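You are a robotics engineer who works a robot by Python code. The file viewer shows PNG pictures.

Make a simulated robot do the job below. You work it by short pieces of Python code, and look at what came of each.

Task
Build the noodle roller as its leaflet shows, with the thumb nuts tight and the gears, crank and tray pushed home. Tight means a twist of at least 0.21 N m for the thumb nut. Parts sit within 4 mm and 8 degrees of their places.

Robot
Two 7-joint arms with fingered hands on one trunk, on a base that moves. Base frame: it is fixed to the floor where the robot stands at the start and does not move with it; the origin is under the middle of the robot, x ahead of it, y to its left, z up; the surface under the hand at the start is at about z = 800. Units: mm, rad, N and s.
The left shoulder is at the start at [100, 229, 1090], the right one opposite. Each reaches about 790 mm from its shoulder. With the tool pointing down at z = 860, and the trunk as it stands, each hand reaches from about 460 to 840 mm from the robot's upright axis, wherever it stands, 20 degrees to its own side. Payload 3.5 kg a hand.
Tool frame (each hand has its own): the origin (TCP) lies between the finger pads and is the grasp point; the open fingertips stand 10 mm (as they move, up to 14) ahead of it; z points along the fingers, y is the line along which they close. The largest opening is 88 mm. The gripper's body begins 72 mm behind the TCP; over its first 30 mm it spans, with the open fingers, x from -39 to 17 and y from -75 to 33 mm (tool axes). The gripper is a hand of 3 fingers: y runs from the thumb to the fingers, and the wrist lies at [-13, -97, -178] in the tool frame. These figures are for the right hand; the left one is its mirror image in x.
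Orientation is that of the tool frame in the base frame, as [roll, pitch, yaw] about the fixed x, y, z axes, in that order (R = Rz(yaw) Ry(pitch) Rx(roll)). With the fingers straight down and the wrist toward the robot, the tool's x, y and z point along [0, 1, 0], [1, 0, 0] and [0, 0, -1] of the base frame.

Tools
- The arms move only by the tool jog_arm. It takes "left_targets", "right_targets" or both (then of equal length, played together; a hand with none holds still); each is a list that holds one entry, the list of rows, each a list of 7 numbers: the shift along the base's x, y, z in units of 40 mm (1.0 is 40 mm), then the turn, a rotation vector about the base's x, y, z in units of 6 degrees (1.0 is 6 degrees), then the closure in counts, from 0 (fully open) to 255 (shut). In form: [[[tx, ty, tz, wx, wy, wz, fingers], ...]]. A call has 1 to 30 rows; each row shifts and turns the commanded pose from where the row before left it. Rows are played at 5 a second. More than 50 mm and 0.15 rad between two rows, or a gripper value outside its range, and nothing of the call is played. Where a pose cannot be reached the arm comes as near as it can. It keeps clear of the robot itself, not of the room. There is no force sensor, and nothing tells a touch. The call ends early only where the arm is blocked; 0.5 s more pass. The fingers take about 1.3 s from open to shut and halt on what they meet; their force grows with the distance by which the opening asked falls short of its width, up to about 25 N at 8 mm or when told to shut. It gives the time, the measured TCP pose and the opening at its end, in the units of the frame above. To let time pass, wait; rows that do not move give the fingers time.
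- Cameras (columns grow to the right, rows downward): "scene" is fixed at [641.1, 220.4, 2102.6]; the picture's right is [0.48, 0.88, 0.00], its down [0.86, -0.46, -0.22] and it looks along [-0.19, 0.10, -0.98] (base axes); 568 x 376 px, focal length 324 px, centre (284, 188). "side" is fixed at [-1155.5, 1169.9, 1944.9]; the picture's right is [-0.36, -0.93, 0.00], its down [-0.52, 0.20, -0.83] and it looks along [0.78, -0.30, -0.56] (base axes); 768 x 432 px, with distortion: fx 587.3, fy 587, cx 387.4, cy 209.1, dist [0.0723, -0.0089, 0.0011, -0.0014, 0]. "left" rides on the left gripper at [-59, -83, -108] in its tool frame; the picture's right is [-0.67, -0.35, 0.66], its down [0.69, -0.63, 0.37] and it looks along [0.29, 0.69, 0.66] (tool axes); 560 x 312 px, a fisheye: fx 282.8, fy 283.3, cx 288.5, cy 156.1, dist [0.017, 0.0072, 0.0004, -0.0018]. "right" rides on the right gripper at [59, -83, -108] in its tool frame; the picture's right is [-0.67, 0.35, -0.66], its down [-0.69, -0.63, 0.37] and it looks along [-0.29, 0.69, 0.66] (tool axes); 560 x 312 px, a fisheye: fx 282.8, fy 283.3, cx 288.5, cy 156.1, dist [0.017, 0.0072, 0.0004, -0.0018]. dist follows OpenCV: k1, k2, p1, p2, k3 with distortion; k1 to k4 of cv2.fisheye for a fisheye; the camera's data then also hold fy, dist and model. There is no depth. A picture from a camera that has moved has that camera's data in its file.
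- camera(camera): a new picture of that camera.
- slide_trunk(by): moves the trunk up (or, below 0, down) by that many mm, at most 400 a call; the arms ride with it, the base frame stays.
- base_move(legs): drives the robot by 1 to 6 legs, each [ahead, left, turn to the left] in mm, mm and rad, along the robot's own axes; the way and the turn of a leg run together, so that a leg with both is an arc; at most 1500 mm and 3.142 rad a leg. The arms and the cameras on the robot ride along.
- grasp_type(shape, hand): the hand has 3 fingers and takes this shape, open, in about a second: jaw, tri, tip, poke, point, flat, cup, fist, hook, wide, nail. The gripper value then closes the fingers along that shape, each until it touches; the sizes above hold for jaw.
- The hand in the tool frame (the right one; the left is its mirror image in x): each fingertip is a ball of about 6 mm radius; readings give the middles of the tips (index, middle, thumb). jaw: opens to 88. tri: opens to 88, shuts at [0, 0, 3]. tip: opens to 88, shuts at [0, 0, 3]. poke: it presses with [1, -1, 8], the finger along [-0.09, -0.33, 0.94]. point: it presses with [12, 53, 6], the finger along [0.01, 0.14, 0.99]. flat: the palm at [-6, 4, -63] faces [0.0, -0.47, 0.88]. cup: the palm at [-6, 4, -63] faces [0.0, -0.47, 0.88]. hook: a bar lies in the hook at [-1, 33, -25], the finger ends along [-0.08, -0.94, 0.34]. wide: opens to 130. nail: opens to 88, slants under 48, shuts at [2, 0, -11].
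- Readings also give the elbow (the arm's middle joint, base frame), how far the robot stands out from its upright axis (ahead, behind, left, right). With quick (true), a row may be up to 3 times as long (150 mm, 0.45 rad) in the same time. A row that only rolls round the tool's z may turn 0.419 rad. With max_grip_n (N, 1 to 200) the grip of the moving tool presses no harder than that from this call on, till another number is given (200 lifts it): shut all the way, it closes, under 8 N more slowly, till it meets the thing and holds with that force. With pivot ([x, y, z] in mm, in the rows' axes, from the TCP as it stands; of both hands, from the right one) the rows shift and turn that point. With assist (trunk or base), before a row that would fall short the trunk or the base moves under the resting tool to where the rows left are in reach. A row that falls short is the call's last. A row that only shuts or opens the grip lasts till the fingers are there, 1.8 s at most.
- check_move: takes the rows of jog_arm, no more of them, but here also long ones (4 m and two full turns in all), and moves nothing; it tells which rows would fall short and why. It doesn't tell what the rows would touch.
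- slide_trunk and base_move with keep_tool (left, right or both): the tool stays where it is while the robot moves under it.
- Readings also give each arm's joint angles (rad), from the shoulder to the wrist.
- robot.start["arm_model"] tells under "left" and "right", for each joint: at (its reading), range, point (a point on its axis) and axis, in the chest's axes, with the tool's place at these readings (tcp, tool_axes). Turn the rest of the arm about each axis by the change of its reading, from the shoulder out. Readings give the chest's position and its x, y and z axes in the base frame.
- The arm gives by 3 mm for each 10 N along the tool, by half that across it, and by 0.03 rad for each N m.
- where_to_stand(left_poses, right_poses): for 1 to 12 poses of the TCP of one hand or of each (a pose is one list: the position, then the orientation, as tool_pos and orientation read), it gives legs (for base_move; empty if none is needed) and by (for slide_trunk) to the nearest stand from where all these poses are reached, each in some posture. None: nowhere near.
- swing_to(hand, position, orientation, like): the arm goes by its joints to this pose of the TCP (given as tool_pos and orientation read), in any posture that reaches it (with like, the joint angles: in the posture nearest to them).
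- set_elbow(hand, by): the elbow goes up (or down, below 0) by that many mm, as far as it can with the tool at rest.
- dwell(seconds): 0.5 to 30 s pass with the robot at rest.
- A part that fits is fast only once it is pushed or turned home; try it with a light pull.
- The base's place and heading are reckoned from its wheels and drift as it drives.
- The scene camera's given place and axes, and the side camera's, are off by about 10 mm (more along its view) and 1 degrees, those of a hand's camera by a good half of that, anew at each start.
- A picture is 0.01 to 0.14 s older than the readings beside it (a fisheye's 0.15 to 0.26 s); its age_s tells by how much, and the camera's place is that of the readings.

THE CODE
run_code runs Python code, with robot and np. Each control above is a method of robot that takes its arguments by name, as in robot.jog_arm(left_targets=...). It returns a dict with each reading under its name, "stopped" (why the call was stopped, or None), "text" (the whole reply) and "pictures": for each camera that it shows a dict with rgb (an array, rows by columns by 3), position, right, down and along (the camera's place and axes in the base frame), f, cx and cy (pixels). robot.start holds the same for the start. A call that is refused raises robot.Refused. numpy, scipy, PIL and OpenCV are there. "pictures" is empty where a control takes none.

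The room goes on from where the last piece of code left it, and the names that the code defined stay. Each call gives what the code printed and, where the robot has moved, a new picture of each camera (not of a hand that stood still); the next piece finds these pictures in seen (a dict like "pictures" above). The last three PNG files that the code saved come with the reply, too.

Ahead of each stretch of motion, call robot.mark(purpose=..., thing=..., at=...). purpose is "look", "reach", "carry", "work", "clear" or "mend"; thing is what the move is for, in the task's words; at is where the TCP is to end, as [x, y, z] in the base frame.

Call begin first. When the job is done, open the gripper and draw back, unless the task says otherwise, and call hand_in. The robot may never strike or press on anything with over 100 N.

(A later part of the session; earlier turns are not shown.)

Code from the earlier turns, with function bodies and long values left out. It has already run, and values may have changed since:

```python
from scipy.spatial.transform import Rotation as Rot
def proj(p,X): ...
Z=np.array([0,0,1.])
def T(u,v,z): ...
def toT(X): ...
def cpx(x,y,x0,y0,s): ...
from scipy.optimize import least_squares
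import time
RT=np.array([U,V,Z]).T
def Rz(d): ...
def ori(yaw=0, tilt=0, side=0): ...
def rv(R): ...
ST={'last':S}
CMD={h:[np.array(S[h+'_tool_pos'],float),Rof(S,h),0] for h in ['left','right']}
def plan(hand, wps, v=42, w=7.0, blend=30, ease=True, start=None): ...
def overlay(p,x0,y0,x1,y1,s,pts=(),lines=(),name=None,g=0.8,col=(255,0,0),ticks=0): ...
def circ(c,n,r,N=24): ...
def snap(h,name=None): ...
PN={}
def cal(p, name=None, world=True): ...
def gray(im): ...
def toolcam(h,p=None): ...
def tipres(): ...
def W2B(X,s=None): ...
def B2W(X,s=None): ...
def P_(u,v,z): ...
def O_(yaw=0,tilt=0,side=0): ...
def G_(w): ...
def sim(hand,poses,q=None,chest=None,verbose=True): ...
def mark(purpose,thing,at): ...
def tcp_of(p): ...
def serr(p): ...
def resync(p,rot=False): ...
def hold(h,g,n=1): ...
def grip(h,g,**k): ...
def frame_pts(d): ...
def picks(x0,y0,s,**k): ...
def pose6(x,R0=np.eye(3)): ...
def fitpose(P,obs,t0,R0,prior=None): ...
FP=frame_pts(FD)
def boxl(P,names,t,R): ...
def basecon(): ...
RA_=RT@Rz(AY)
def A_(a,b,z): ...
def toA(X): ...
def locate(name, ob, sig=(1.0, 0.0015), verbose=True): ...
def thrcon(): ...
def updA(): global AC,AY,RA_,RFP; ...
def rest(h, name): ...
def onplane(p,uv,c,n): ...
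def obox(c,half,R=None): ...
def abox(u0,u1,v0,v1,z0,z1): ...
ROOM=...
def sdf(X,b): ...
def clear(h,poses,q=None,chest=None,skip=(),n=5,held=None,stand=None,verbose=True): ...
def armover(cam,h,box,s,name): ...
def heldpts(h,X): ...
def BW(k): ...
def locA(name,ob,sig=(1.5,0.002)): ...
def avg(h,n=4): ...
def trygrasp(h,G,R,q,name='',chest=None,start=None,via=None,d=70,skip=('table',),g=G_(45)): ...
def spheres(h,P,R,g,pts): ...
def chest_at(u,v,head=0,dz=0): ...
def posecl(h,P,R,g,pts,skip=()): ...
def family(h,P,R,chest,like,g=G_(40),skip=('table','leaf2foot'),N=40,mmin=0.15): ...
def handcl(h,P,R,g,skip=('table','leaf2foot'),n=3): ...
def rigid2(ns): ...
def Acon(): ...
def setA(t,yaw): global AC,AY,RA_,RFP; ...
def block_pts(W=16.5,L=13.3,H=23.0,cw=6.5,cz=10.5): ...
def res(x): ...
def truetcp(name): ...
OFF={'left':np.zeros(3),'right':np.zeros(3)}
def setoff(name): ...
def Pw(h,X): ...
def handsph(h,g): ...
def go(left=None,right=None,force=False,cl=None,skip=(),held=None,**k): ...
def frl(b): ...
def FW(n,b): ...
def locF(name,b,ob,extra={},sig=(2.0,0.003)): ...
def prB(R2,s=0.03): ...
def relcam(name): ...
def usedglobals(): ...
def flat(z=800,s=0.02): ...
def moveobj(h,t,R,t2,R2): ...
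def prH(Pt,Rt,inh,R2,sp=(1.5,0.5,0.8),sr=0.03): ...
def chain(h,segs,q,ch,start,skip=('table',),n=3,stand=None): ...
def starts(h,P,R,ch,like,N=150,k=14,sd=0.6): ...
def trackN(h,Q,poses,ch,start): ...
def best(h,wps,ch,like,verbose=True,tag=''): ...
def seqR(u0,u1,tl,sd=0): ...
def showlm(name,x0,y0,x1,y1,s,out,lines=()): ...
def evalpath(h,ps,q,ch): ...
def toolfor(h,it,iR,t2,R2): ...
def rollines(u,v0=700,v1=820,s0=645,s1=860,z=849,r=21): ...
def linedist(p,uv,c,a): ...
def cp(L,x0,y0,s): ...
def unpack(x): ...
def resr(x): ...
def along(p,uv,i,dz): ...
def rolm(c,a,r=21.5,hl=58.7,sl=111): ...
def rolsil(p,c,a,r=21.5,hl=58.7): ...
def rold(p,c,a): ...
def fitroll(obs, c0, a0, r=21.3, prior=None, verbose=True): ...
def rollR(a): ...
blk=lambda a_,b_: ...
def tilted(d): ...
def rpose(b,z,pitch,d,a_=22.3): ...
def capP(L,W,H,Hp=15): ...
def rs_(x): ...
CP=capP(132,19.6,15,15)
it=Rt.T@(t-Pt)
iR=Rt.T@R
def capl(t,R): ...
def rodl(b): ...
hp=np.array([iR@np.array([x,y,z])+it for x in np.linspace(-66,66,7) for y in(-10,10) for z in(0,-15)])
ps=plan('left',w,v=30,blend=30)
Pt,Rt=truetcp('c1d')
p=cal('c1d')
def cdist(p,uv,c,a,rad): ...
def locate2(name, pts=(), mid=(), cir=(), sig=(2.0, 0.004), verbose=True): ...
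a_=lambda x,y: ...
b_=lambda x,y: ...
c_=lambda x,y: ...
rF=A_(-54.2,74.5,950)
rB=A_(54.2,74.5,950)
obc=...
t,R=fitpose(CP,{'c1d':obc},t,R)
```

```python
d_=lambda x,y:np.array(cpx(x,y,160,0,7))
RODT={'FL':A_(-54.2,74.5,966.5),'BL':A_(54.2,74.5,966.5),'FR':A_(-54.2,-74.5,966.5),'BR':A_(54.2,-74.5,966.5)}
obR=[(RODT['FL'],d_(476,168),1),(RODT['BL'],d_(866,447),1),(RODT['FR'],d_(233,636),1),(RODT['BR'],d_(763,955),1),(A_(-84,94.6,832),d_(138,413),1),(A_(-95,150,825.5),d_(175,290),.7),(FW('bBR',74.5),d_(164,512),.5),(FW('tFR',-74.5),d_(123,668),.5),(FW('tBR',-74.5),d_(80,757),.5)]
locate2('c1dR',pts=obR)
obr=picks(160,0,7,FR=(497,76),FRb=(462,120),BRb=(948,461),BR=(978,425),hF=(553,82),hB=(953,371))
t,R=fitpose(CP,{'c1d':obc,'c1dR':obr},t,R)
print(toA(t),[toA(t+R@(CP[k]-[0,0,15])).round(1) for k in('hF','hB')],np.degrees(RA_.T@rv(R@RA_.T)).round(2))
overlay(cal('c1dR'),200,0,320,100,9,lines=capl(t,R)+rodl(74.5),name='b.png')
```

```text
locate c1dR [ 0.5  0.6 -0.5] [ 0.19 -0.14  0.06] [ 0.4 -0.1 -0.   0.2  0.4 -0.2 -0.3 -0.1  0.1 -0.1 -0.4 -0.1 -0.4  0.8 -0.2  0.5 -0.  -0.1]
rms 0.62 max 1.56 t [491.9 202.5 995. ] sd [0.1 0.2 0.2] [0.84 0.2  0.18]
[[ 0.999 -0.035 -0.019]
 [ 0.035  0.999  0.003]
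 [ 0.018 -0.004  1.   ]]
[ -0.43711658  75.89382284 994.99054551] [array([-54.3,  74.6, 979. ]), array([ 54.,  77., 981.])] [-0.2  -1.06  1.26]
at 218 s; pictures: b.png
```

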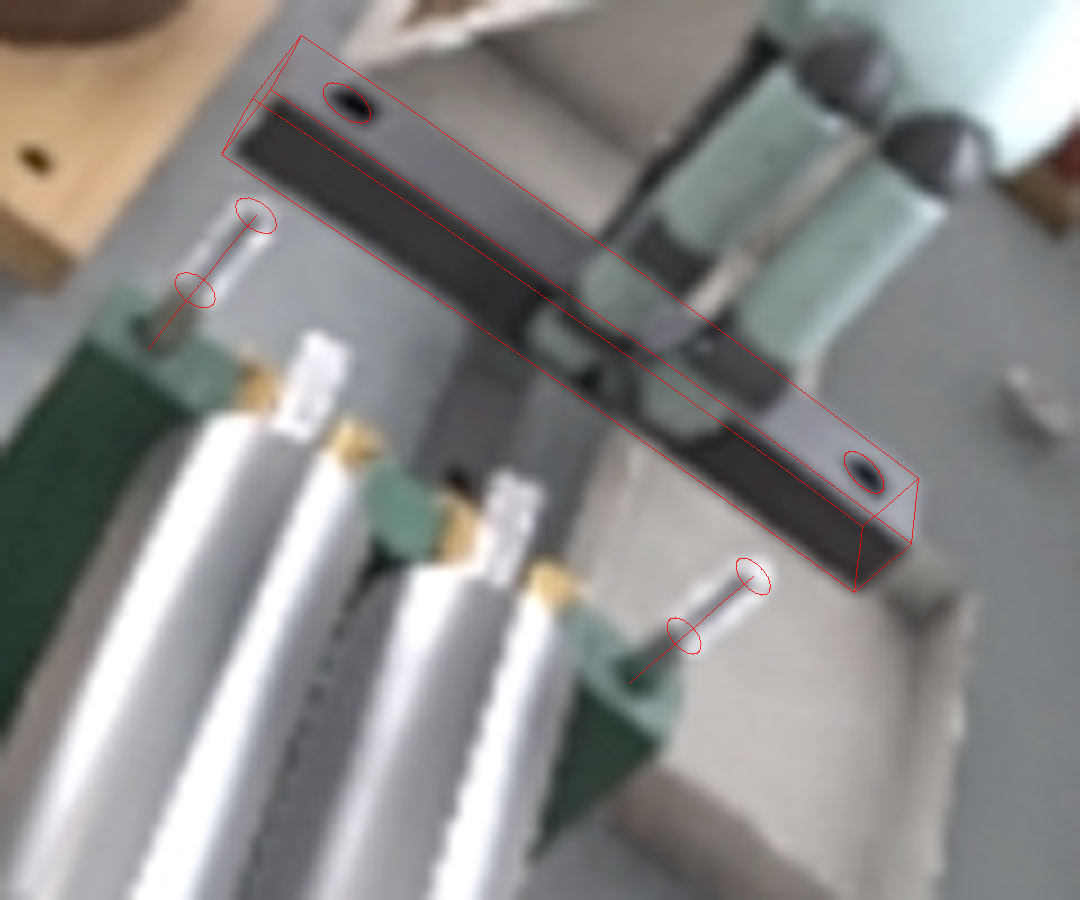

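```python
p1,R1=moveobj('left',t,R,A_(0,74.5,966.5+15+5),RA_)
ps=plan('left',[(p1,R1,255)],v=5,ease=False)+[(p1,R1,255)]+plan('left',[(p1-Z*11,R1,255)],v=4,ease=False,start=[p1,R1,255])
go(left=ps)
pL=rest('left','c1e');pR=snap('right','c1eR');PN['c1eR']=PN['c1dR'];PN['c1e']=PN['c1d']
t=A_(0,74.5,975.5);R=RA_
overlay(cal('c1e'),190,60,450,312,4,lines=capl(t,R)+rodl(74.5),name='a.png',g=0.6)
overlay(cal('c1eR'),200,0,320,100,9,lines=capl(t,R)+rodl(74.5),name='b.png')
```

```text
left ok rows 6 min margin 0.81 j5 row 1 err 0.0 camgap 79 max dq 0.04 elbow zmin 1084 end elb [ 280.  463. 1084.] q [ 1.07  0.57 -0.62  1.33  2.03 -1.71 -0.29]
  clear: [('rollR2', (26, 'fing', 5)), ('rollF', (29, 'fing', 5)), ('rollF2', (29, 'fing', 5)), ('rollR', (29, 'fing', 5))]
t 219.8 stopped None base [-73.6, 111.6, 0.324] chest [-75.7, 111.5, 1197.8]
left T [492.8 199.1 974.7] err [-0.3 -4.6  1. ] rot err [0.18 0.11 0.19] w 14.4 elb [ 280.  467. 1086.] q [ 1.08  0.57 -0.63  1.35  2.03 -1.71 -0.27]
left settled [492.9 197.8 974.9] err [-0.2 -5.8  1.3] [0.13 0.05 0.12]
at 220 s; pictures: scene, left, side, a.png, b.png
```

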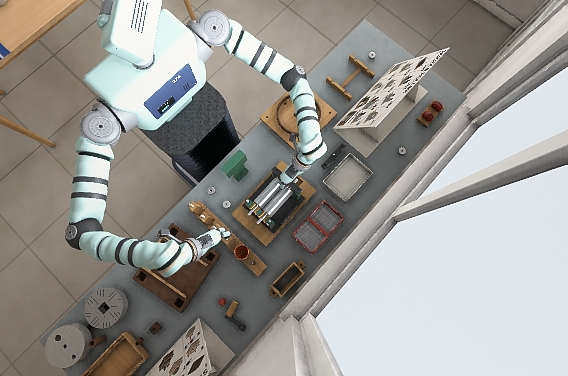

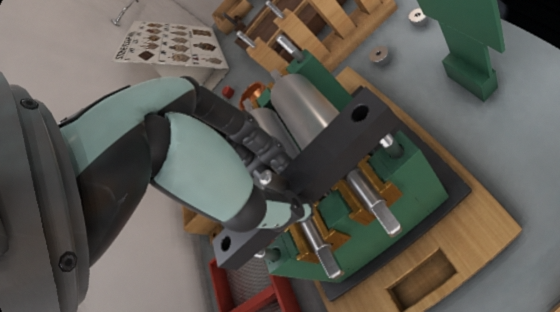

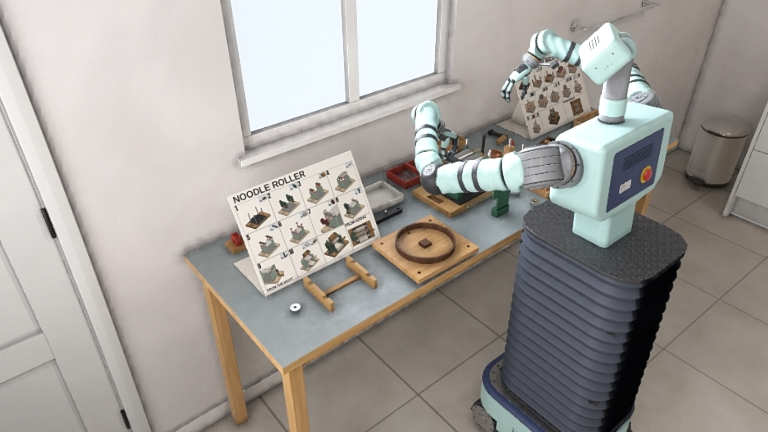

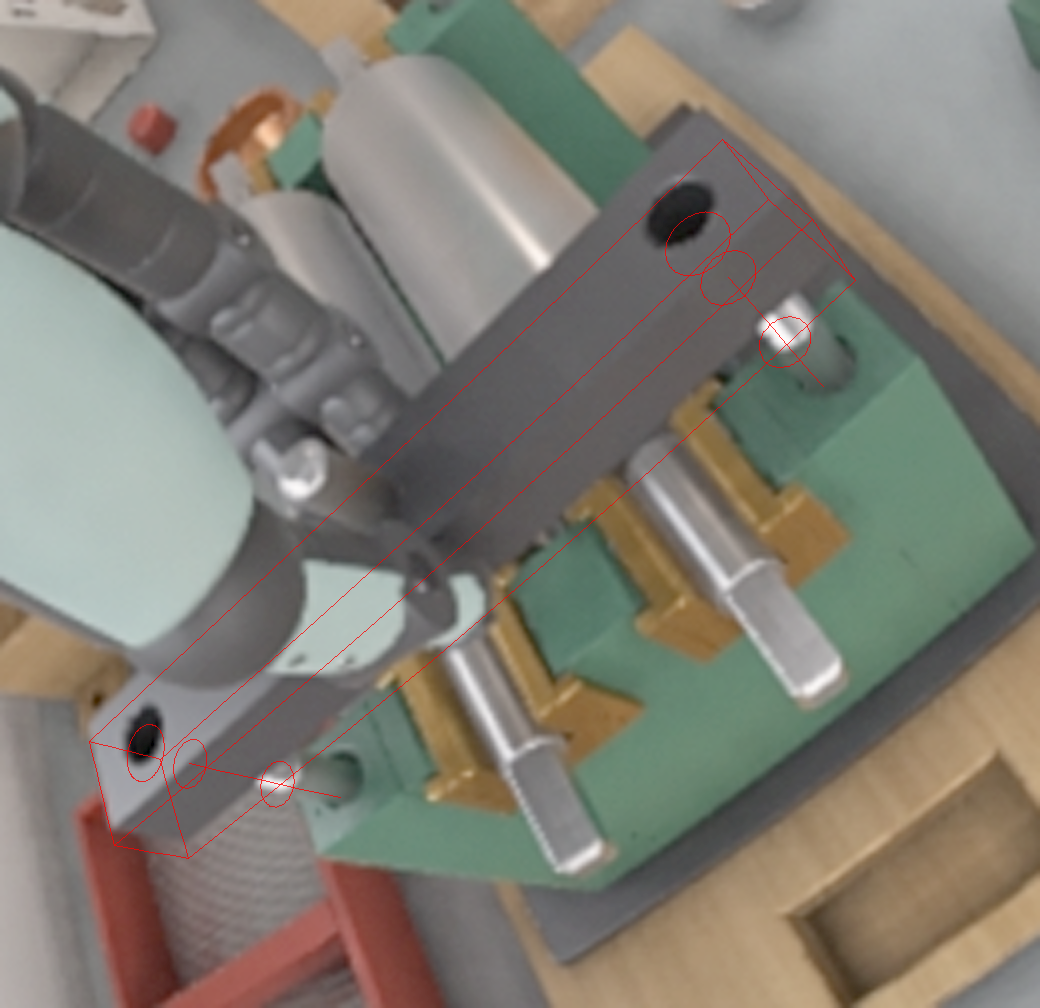

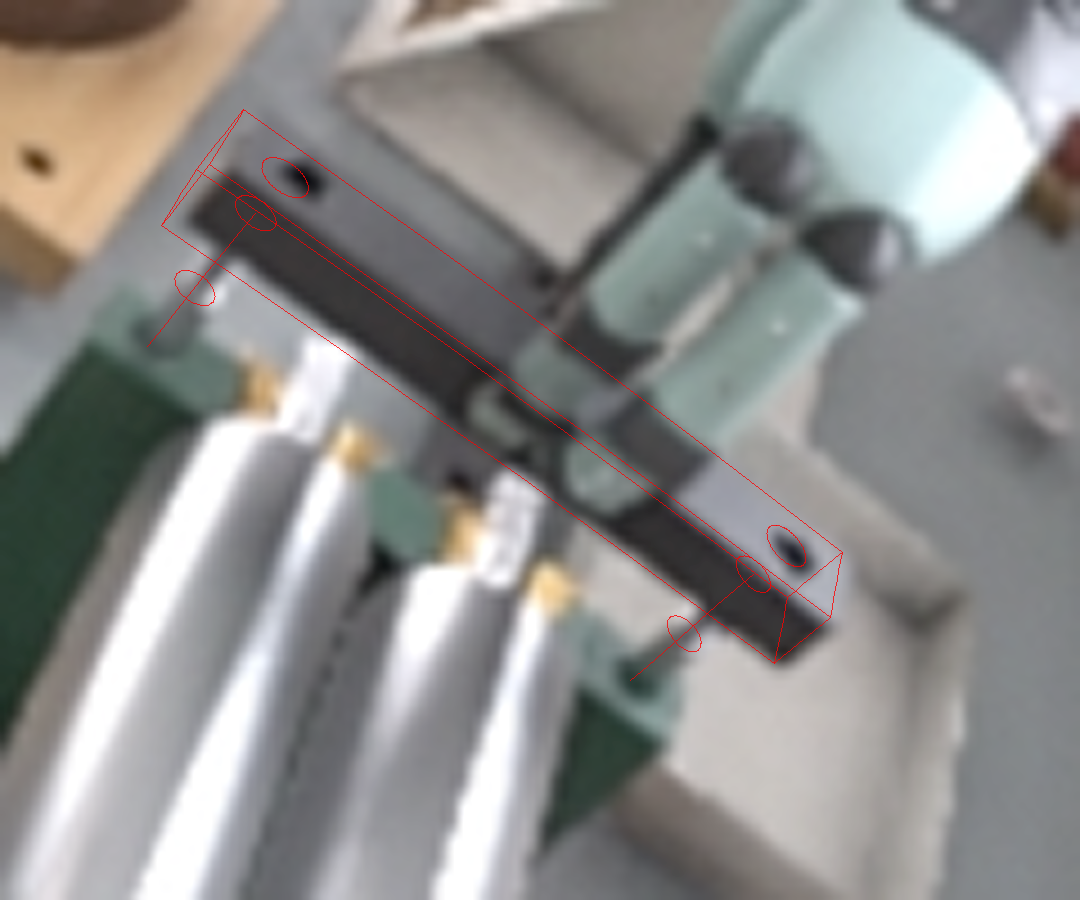

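```python
e_=lambda x,y:np.array(cpx(x,y,190,60,4))
locate2('c1e',pts=[(A_(84,94.6,832),e_(563,962),1),(A_(-95,-150,825.5),e_(630,26),.5),(FW('tFR',74.5),e_(918,355),.7),(FW('tBR',74.5),e_(840,280),.7),(FW('tFL',74.5),e_(318,850),.7),(FW('bFR',74.5),e_(1034,547),.7),(A_(-54.2,74.5,931),e_(823,362),.5),(A_(54.2,74.5,931),e_(337,780),.5)])
obc2=dict(hF=e_(680,213),hB=e_(146,737),BR=e_(89,715),BL=e_(112,826),BLb=e_(186,842),FR=e_(706,110),pin=e_(298,466))
obr2=picks(200,0,9,FR=(232,170),FRb=(186,223),BRb=(785,667),BR=(803,610),hF=(300,179),hB=(792,550))
t,R=fitpose(CP,{'c1e':obc2,'c1eR':obr2},t,R)
print(toA(t),[toA(t+R@(CP[k]-[0,0,15])).round(1) for k in('hF','hB')],np.degrees(RA_.T@rv(R@RA_.T)).round(2))
```

```text
locate c1e [1.4 3.1 0.4] [ 0.09  0.07 -0.27] [-1.   0.5  0.3 -0.8 -0.4 -0.  -0.2 -0.1  0.7  0.7 -0.2 -0.4  0.5  0.   0.9 -0.2]
rms 1.01 max 3.49 t [494.2 200.8 976.4] sd [0.1 0.2 0.2] [0.84 0.2  0.2 ]
[[ 1.    -0.011  0.024]
 [ 0.012  1.    -0.028]
 [-0.024  0.028  0.999]]
[  1.82107449  74.14071648 976.41923851] [array([-52.7,  74.6, 962.7]), array([ 55.6,  74.5, 960.1])] [ 1.61  1.37 -0.05]
at 220 s; pictures: none, as the robot has not moved
```

```python
P,R0,g=CMD['left']
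R1=Rot.from_rotvec(RA_@np.radians([-0.5,-0.8,0])).as_matrix()@R0
p1=P+RA_@np.array([-0.8,0.3,0])
ps=plan('left',[(p1-Z*6,R1,255),(p1-Z*24,R1,255)],v=6,ease=False,blend=0)
go(left=ps)
pL=rest('left','c1f');pR=snap('right','c1fR');PN['c1fR']=PN['c1dR'];PN['c1f']=PN['c1d']
t=A_(0,74.5,946);R=RA_
overlay(cal('c1f'),190,40,450,312,4,name='a.png',g=0.6)
overlay(cal('c1fR'),200,0,320,100,9,lines=capl(t,R)+rodl(74.5),name='b.png')
print(ST['last']['left_fingertips'])
```

```text
left ok rows 5 min margin 0.85 j5 row 0 err 0.0 camgap 80 max dq 0.04 elbow zmin 1069 end elb [ 273.  463. 1069.] q [ 1.02  0.55 -0.62  1.33  1.98 -1.67 -0.35]
  clear: [('frameL', (9, 'thumb', 4)), ('rollF', (10, 'fing', 4)), ('rollR', (10, 'fing', 4)), ('rollR2', (11, 'fing', 4))]
t 221.1 stopped None base [-73.6, 111.6, 0.324] chest [-76.2, 111.3, 1197.9]
left T [491.8 198.6 951.1] err [-0.4 -5.4  1.4] rot err [-0.06  0.22  0.09] w 14.7 elb [ 271.  462. 1070.] q [ 1.03  0.55 -0.62  1.34  1.98 -1.66 -0.33]
left settled [493.2 199.  951.8] err [ 0.9 -4.8  2.2] [-0.13  0.26  0.14]
[[-5.0, 11.7, 4.7], [8.7, 12.6, 3.2], [-1.6, -14.9, 2.6]]
at 221 s; pictures: scene, left, side, a.png, b.png
```

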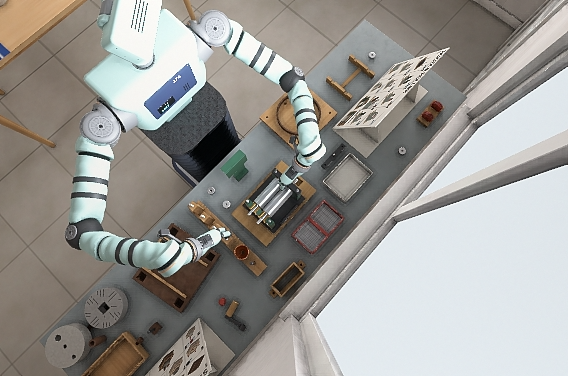

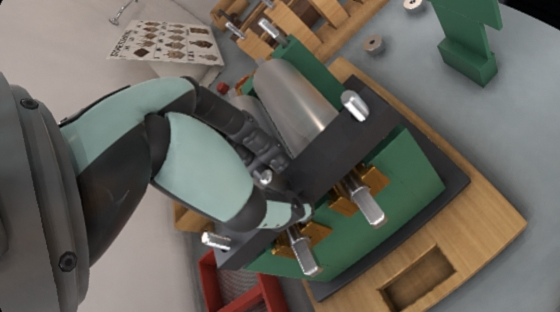

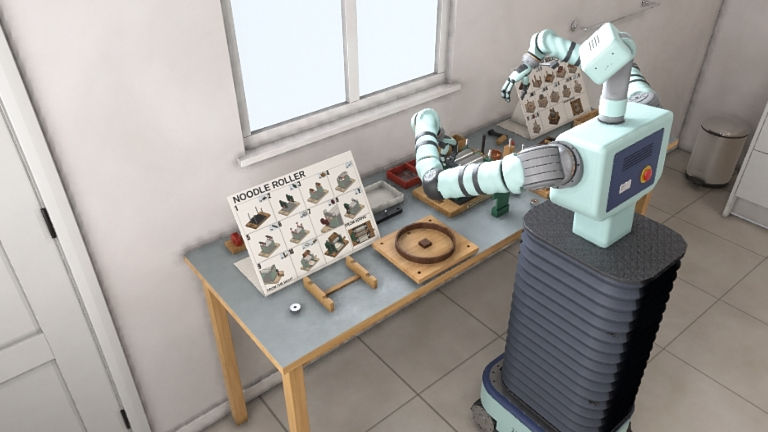

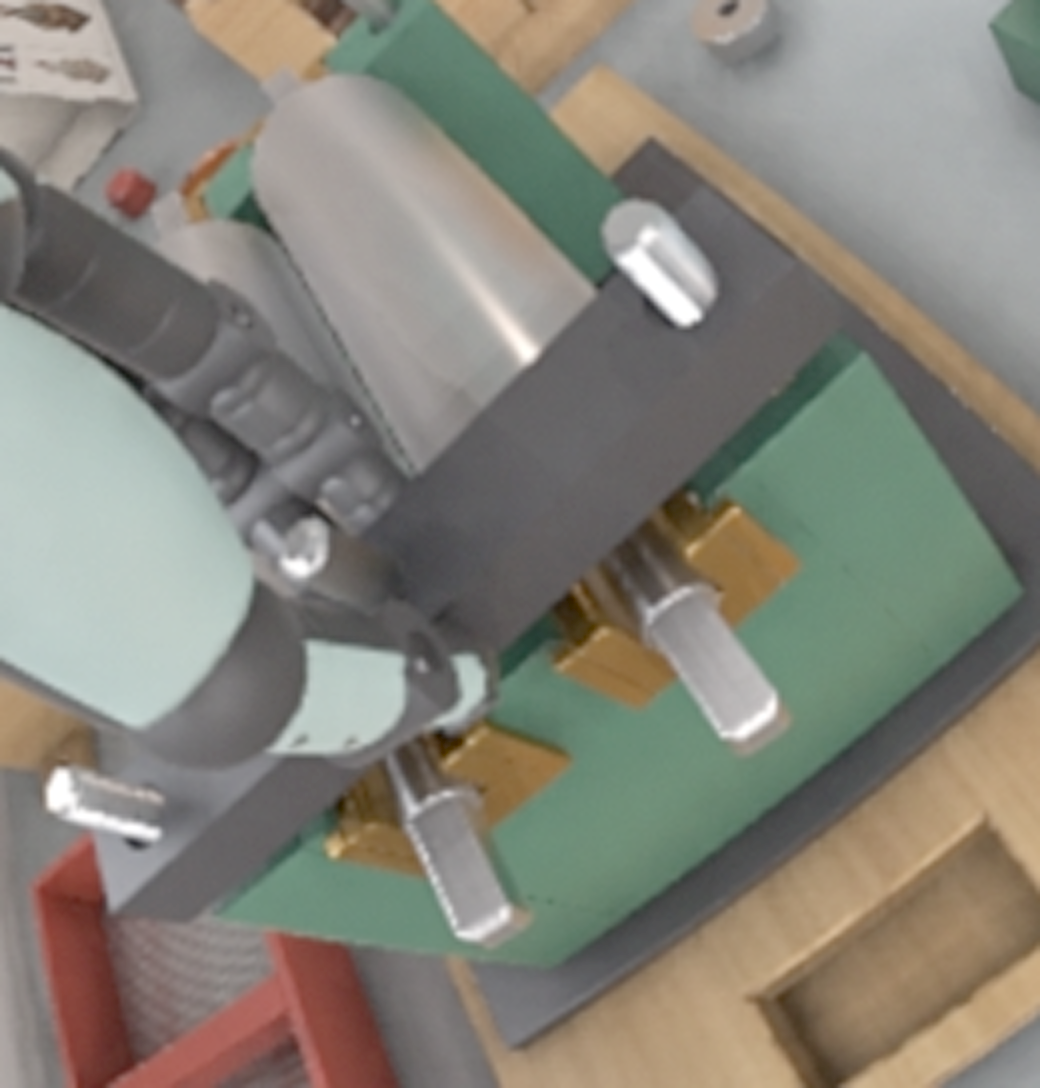

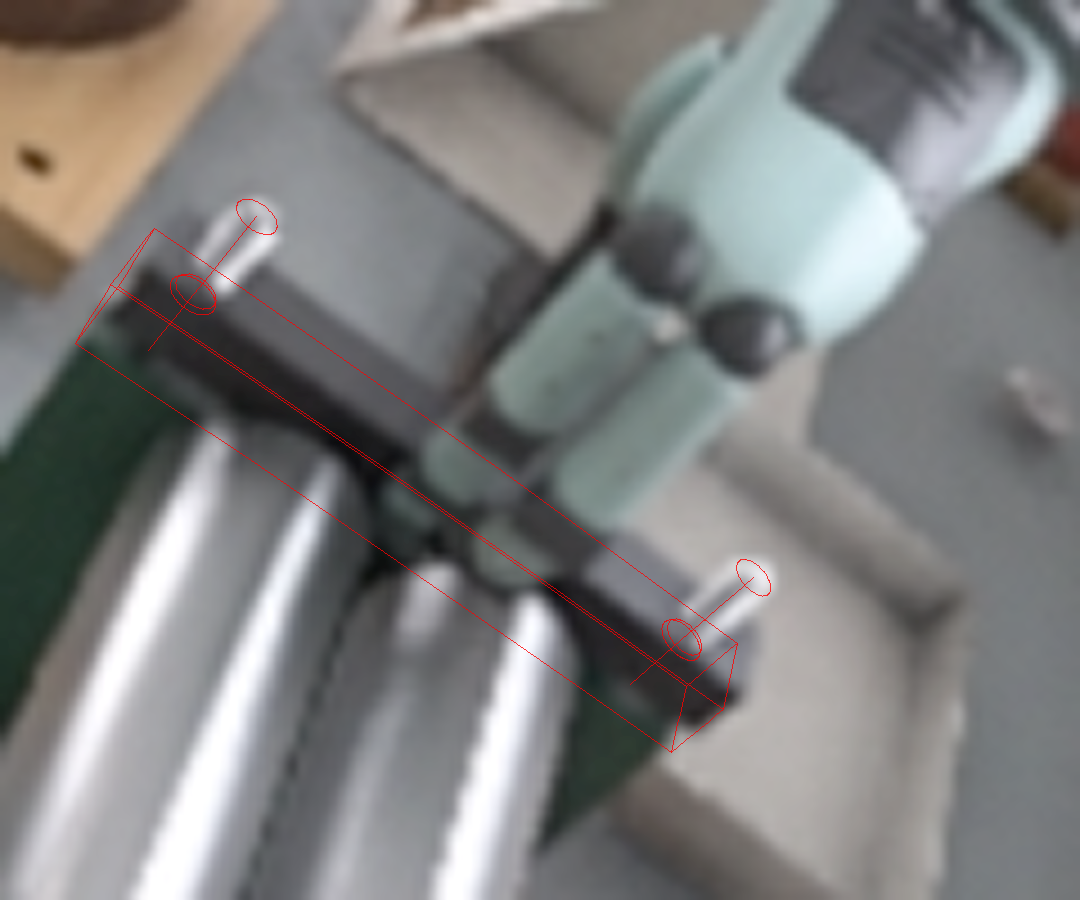

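```python
P,R0,g=CMD['left']
go(left=[(P-Z*3,R0,255)])
mark('clear','cap',P+Z*45)
grip('left',G_(34),max_grip_n=11)
pL=rest('left','c1g');pR=snap('right','c1gR');PN['c1gR']=PN['c1dR']
overlay(cal('c1g'),190,40,450,312,4,name='a.png',g=0.6)
overlay(cal('c1gR'),200,0,320,100,9,lines=capl(A_(0,74.5,946),RA_)+rodl(74.5),name='b.png')
P,R0,g=CMD['left']
R2=ori(0,0,0)
w=[(P+Z*45,R0,G_(38)),(Pw('left',T(505,300,1010)),ori(-50),G_(40)),(Pw('left',T(535,425,940)),ori(-5),G_(42)),(Pw('left',T(539.5,437.7,865)),R2,G_(42))]
ps=plan('left',w,v=34,w=7.5,blend=30);ok,q1=sim('left',ps);clear('left',ps,n=8)
w2=[(Pw('left',T(539.5,437.7,813)),R2,255),(Pw('left',T(539.5,430,880)),R2,255),(Pw('left',T(525,330,1025)),ori(-25),255),(Pw('left',T(495,130,1030)),ori(-80),255),(Pw('left',A_(0,-74.5,994)),ori(-89),255),(Pw('left',A_(0,-74.5,945)),ori(-89),255)]
ps2=plan('left',w2,v=34,w=7.5,blend=30,start=ps[-1]);ok,q2=sim('left',ps2,q=q1);clear('left',ps2,q=q1,n=8,held=hp)
```

```text
left ok rows 1 min margin 0.89 j5 row 0 err 0.0 camgap 80 max dq 0.03 elbow zmin 1069 end elb [ 272.  462. 1069.] q [ 1.02  0.55 -0.62  1.32  1.98 -1.66 -0.36]
  clear: [('frameL', (6, 'thumb', 0)), ('rollR', (8, 'fing', 0)), ('rollF', (9, 'fing', 0)), ('rollR2', (10, 'fing', 0))]
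t 221.8 stopped None base [-73.6, 111.6, 0.324] chest [-77.0, 111.0, 1197.7]
left T [492.1 198.6 948.9] err [-0.2 -5.4  2.2] rot err [-0.   -0.23  0.09] w 15.1 elb [ 273.  465. 1072.] q [ 1.03  0.55 -0.62  1.35  1.97 -1.66 -0.34]
t 223.5 stopped None base [-73.6, 111.6, 0.324] chest [-76.3, 111.9, 1197.8]
left T [492.  199.9 950.7] err [-0.3 -4.1  4. ] rot err [-0.46 -0.24 -0.07] w 35.6 elb [ 273.  465. 1072.] q [ 1.02  0.55 -0.62  1.35  1.97 -1.66 -0.34]
[[-5.4, 22.8, 4.0], [9.8, 27.1, 3.6], [-0.4, -23.9, 3.8]]
left settled [491.  199.9 951.6] err [-1.3 -4.   5. ] [-0.48 -0.39 -0.04]
left ok rows 16 min margin 0.81 j4 row 9 err 0.0 camgap 80 max dq 0.12 elbow zmin 1045 end elb [ 179.  570. 1045.] q [ 0.66  0.88 -0.57  1.53  1.03 -1.24  0.93]
  clear: [('rollR2', (17, 'fing', 0)), ('rollF', (19, 'fing', 0)), ('rollF2', (19, 'fing', 0)), ('rollR', (19, 'fing', 0)), ('frameL', (27, 'fing', 0)), ('tray', (29, 'fing', 15)), ('rod5474', (37, 'fing', 2)), ('rod-5474', (42, 'fing', 0))]
left ok rows 22 min margin 0.60 j2 row 21 err 0.0 camgap 87 max dq 0.10 elbow zmin 1029 end elb [ 296.  347. 1083.] q [ 1.2   0.2  -0.71  1.05  1.75 -1.53 -0.3 ]
  clear: [('frameR', (-3, 'held', 21)), ('rollF', (3, 'held', 21)), ('rollF2', (3, 'held', 21)), ('rollR', (3, 'held', 21)), ('rollR2', (3, 'held', 20)), ('rod-54-74', (5, 'held', 21)), ('rod54-74', (7, 'held', 20)), ('table', (10, 'held', 1))]
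at 224 s; pictures: scene, left, side, a.png, b.png
```

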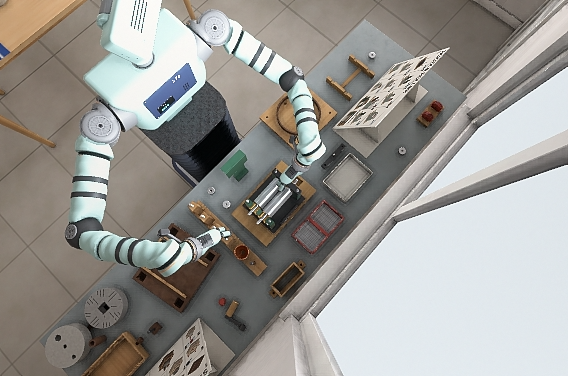

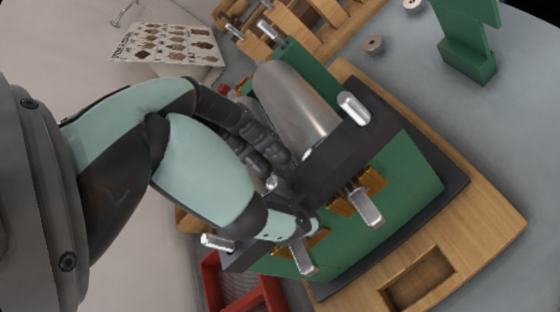

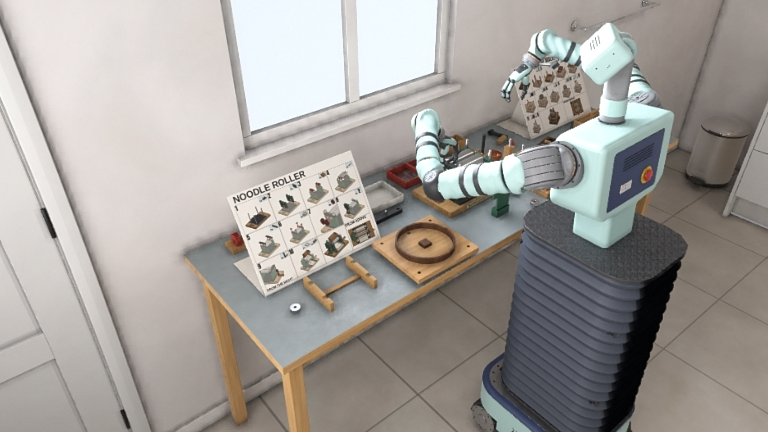

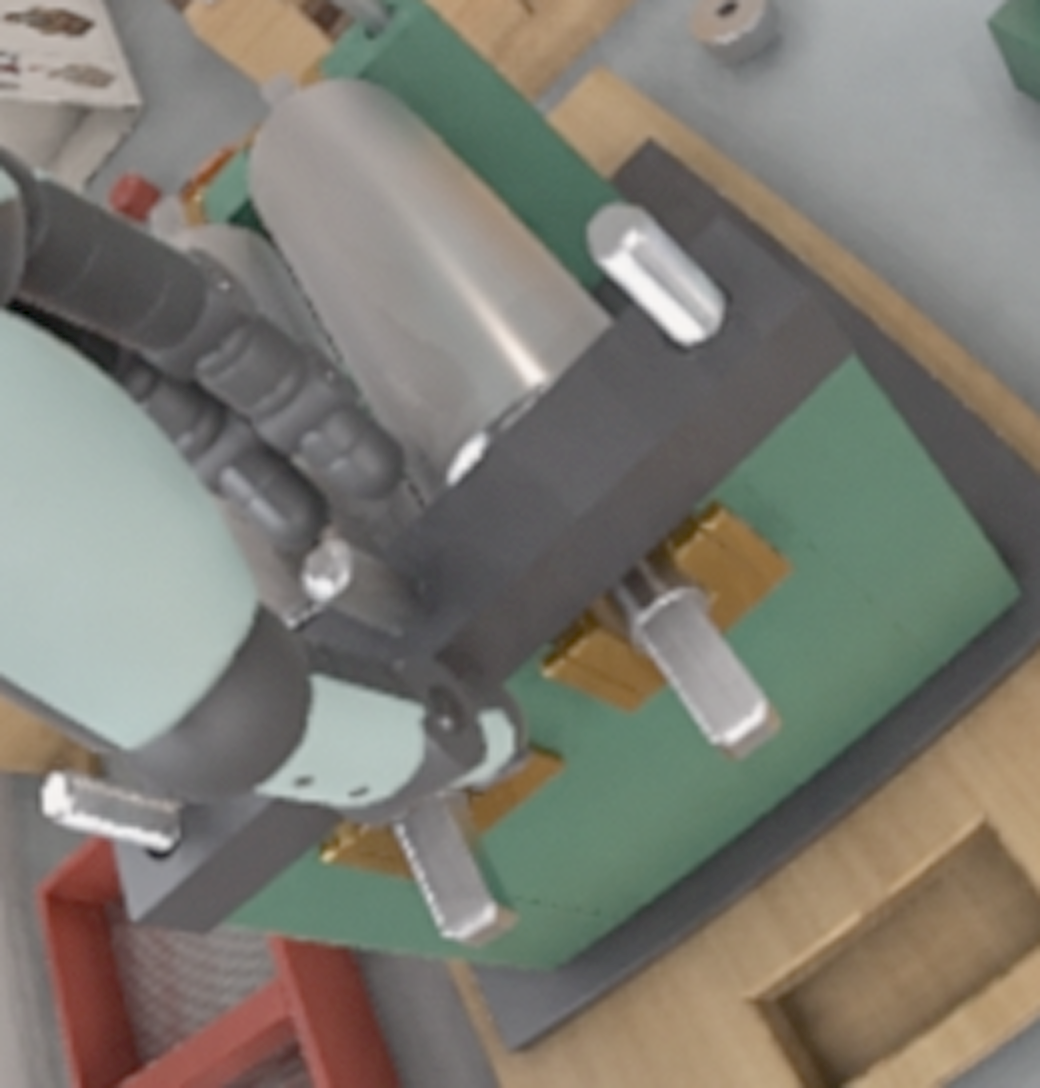

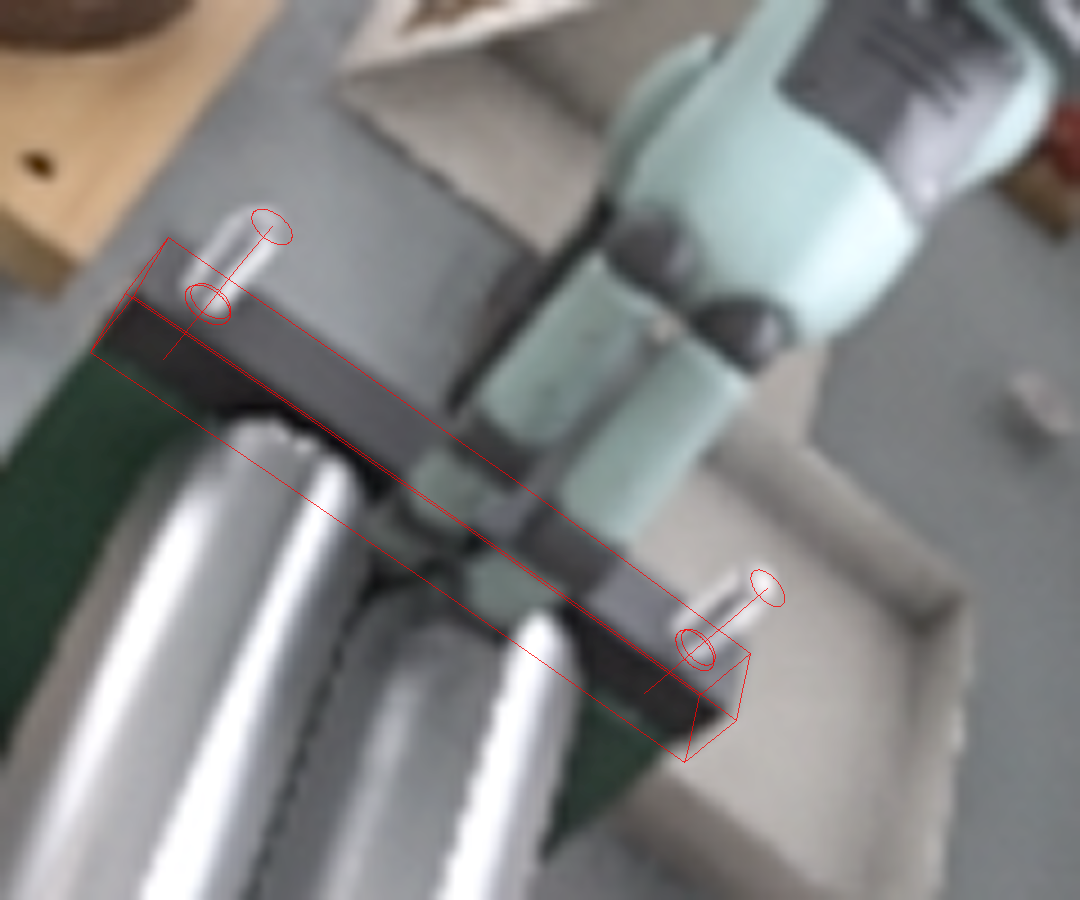

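```python
P,R0,g=CMD['left']
go(left=plan('left',[(P+Z*45,R0,G_(38))],v=30))
mark('reach','cap',T(539.5,438,814))
w=[(Pw('left',T(505,300,1020)),ori(-50),G_(40)),(Pw('left',T(535,425,940)),ori(-5),G_(42)),(Pw('left',T(539.5,437.7,865)),R2,G_(42))]
ps=plan('left',w,v=36,w=7.5,blend=30);go(left=ps,cl=12)
pL=rest('left','c2a');pR=snap('right','c2aR')
p=cal('c2a')
overlay(p,0,0,560,312,2,lines=capl(T(540,438.7,815),RT@Rz(90)),name='a.png',g=0.7)
overlay(cal('c2aR'),160,0,320,160,6,name='b.png')
```

```text
left ok rows 2 min margin 0.81 j5 row 1 err 0.0 camgap 79 max dq 0.04 elbow zmin 1080 end elb [ 282.  468. 1092.] q [ 1.09  0.59 -0.62  1.36  2.06 -1.72 -0.27]
  clear: [('rollR2', (20, 'fing', 0)), ('rollF2', (22, 'fing', 0)), ('rollF', (23, 'fing', 0)), ('rollR', (23, 'fing', 0))]
t 224.6 stopped None base [-73.6, 111.6, 0.324] chest [-73.6, 111.9, 1198.6]
left T [493.8 197.3 990.3] err [ 1.6 -6.7 -1.4] rot err [-0.06 -0.12  0.04] w 37.6 elb [ 286.  466. 1091.] q [ 1.1   0.58 -0.63  1.37  2.04 -1.71 -0.25]
left ok rows 15 min margin 0.79 j4 row 8 err 0.0 camgap 83 max dq 0.11 elbow zmin 1046 end elb [ 180.  572. 1046.] q [ 0.65  0.89 -0.57  1.54  1.03 -1.23  0.94]
  clear: [('tray', (29, 'fing', 14)), ('rod5474', (38, 'fing', 1)), ('rollR2', (43, 'fing', 0)), ('rollF2', (46, 'fing', 0))]
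t 228.2 stopped None base [-73.6, 111.6, 0.324] chest [-75.2, 111.8, 1197.9]
left T [539.1 438.7 865.9] err [ 0.3 -2.8  2.2] rot err [ 0.11 -0.02  0.1 ] w 41.2 elb [ 174.  571. 1048.] q [ 0.66  0.89 -0.58  1.55  1.03 -1.25  0.96]
left settled [538.9 438.5 864.9] err [-0.1 -2.8  1.2] [ 0.17 -0.1   0.15]
at 228 s; pictures: scene, left, side, a.png, b.png
```

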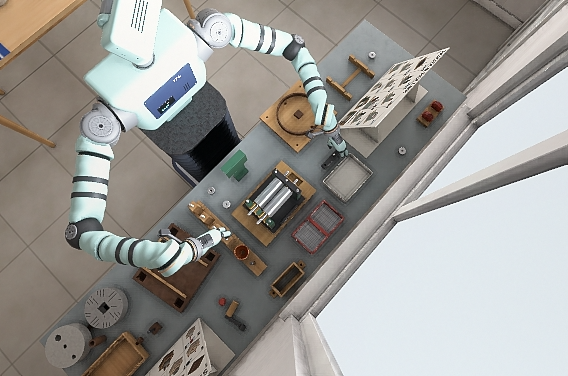

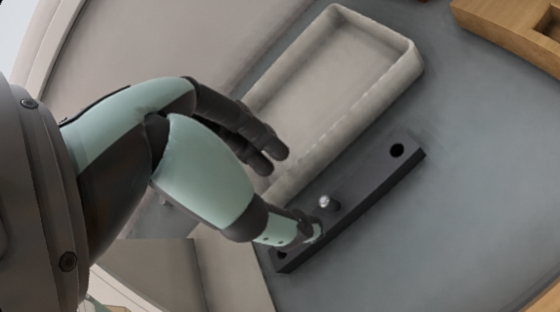

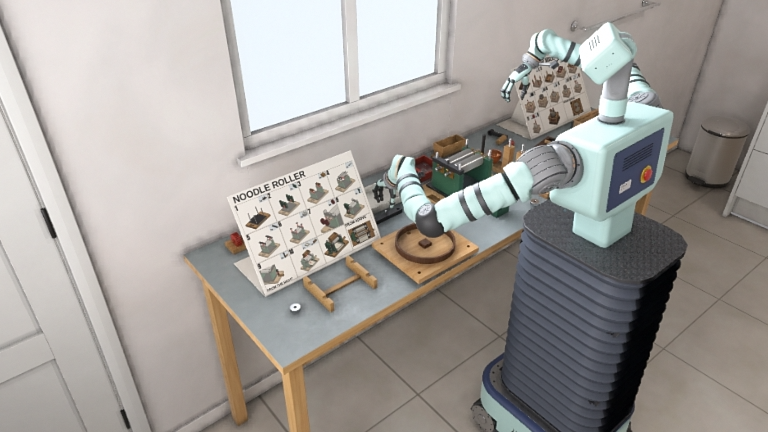

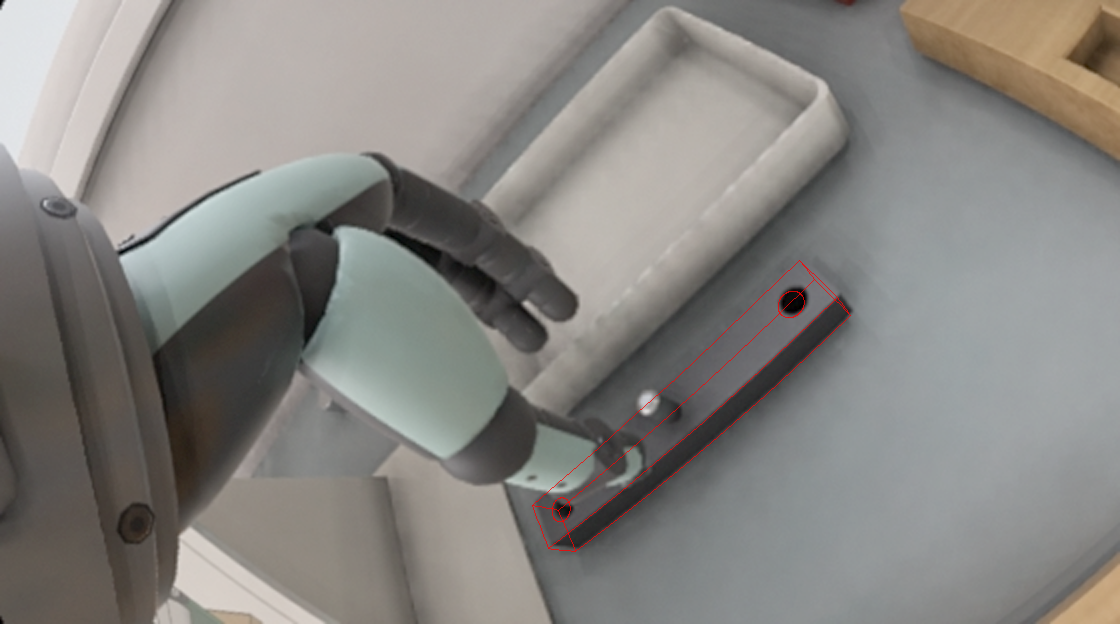

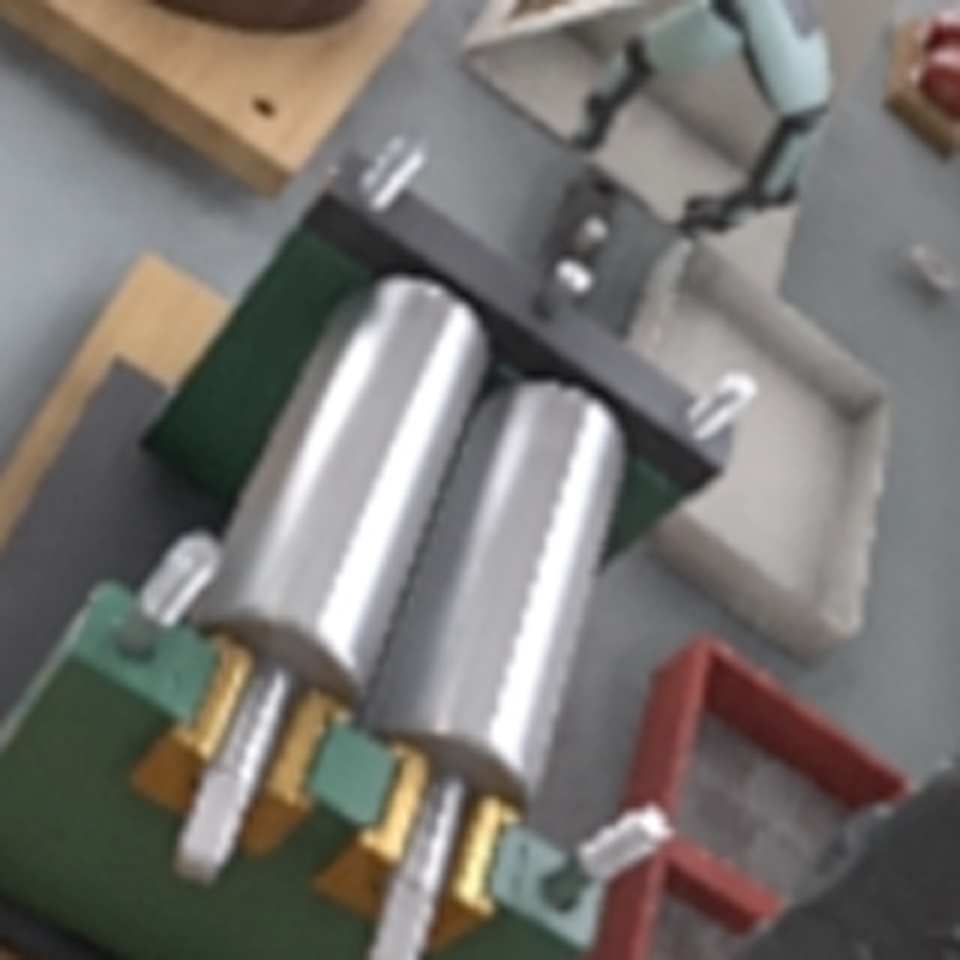

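```python
OFF['left']=T(0.1,-2.8,1.2)
tg=Pw('left',T(540.9,439.0,813.5))
ps=plan('left',[(tg+Z*12,R2,G_(36)),(tg,R2,G_(33))],v=22,blend=6)
go(left=ps,max_grip_n=11,cl=2)
time.sleep(0.4)
grip('left',255,max_grip_n=11)
mark('carry','cap',A_(0,-74.5,945))
ps=plan('left',[(tg+Z*25,R2,255)],v=12)
go(left=ps)
pL=rest('left','c2c');print(ST['last']['left_fingertips'])
p=cal('c2c')
overlay(p,335,75,415,145,12,name='a.png',g=0.55,ticks=10)
overlay(p,200,160,300,280,8,name='b.png',g=0.55,ticks=10)
```

```text
left ok rows 4 min margin 1.00 j4 row 0 err 0.0 camgap 102 max dq 0.05 elbow zmin 1027 end elb [ 178.  557. 1027.] q [ 0.63  0.82 -0.61  1.41  0.93 -1.09  0.87]
  clear: [('tray', (-1, 'fing', 3)), ('table', (3, 'fing', 3)), ('leaflet', (41, 'palm', 3)), ('ring', (70, 'wrist', 3))]
Traceback (most recent call last):
  File "code188", line 4, in <module>
    go(left=ps,max_grip_n=11,cl=2)
    ~~^^^^^^^^^^^^^^^^^^^^^^^^^^^^
  File "code78", line 10, in go
    if not ok and not force: raise RuntimeError('path not ok')
                             ^^^^^^^^^^^^^^^^^^^^^^^^^^^^^^^^^
RuntimeError: path not ok
at 228 s; pictures: scene, side
```

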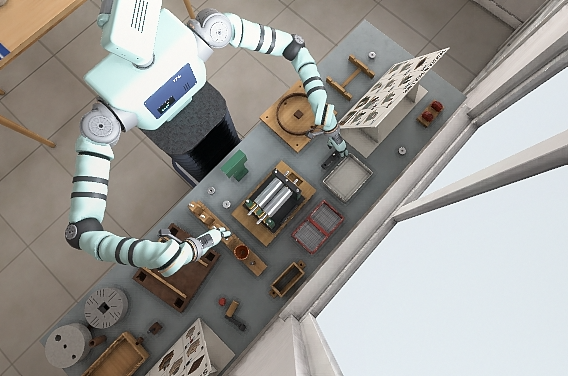

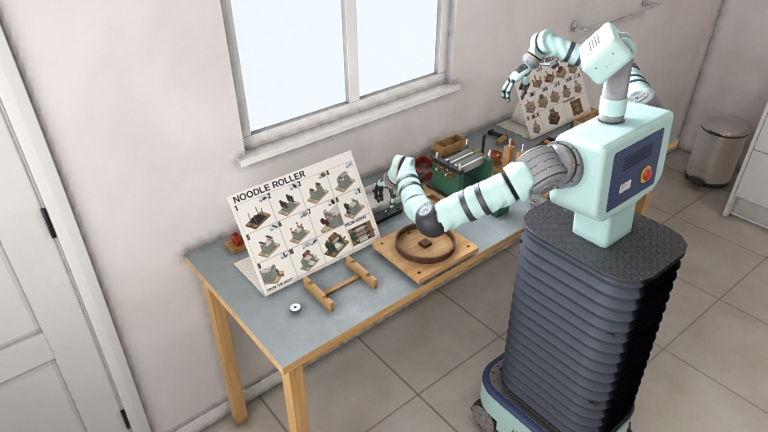

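```python
print(toT(ROOM['tray'][0]),ROOM['tray'][1])
p=cal('c2a')
overlay(p,225,0,445,220,5,name='a.png',g=0.9,ticks=10)
overlay(cal('c2aR'),245,0,315,70,14,name='b.png',ticks=10)
```

```text
[645. 415. 814.] [65. 90. 14.]
at 228 s; pictures: a.png, b.png
```

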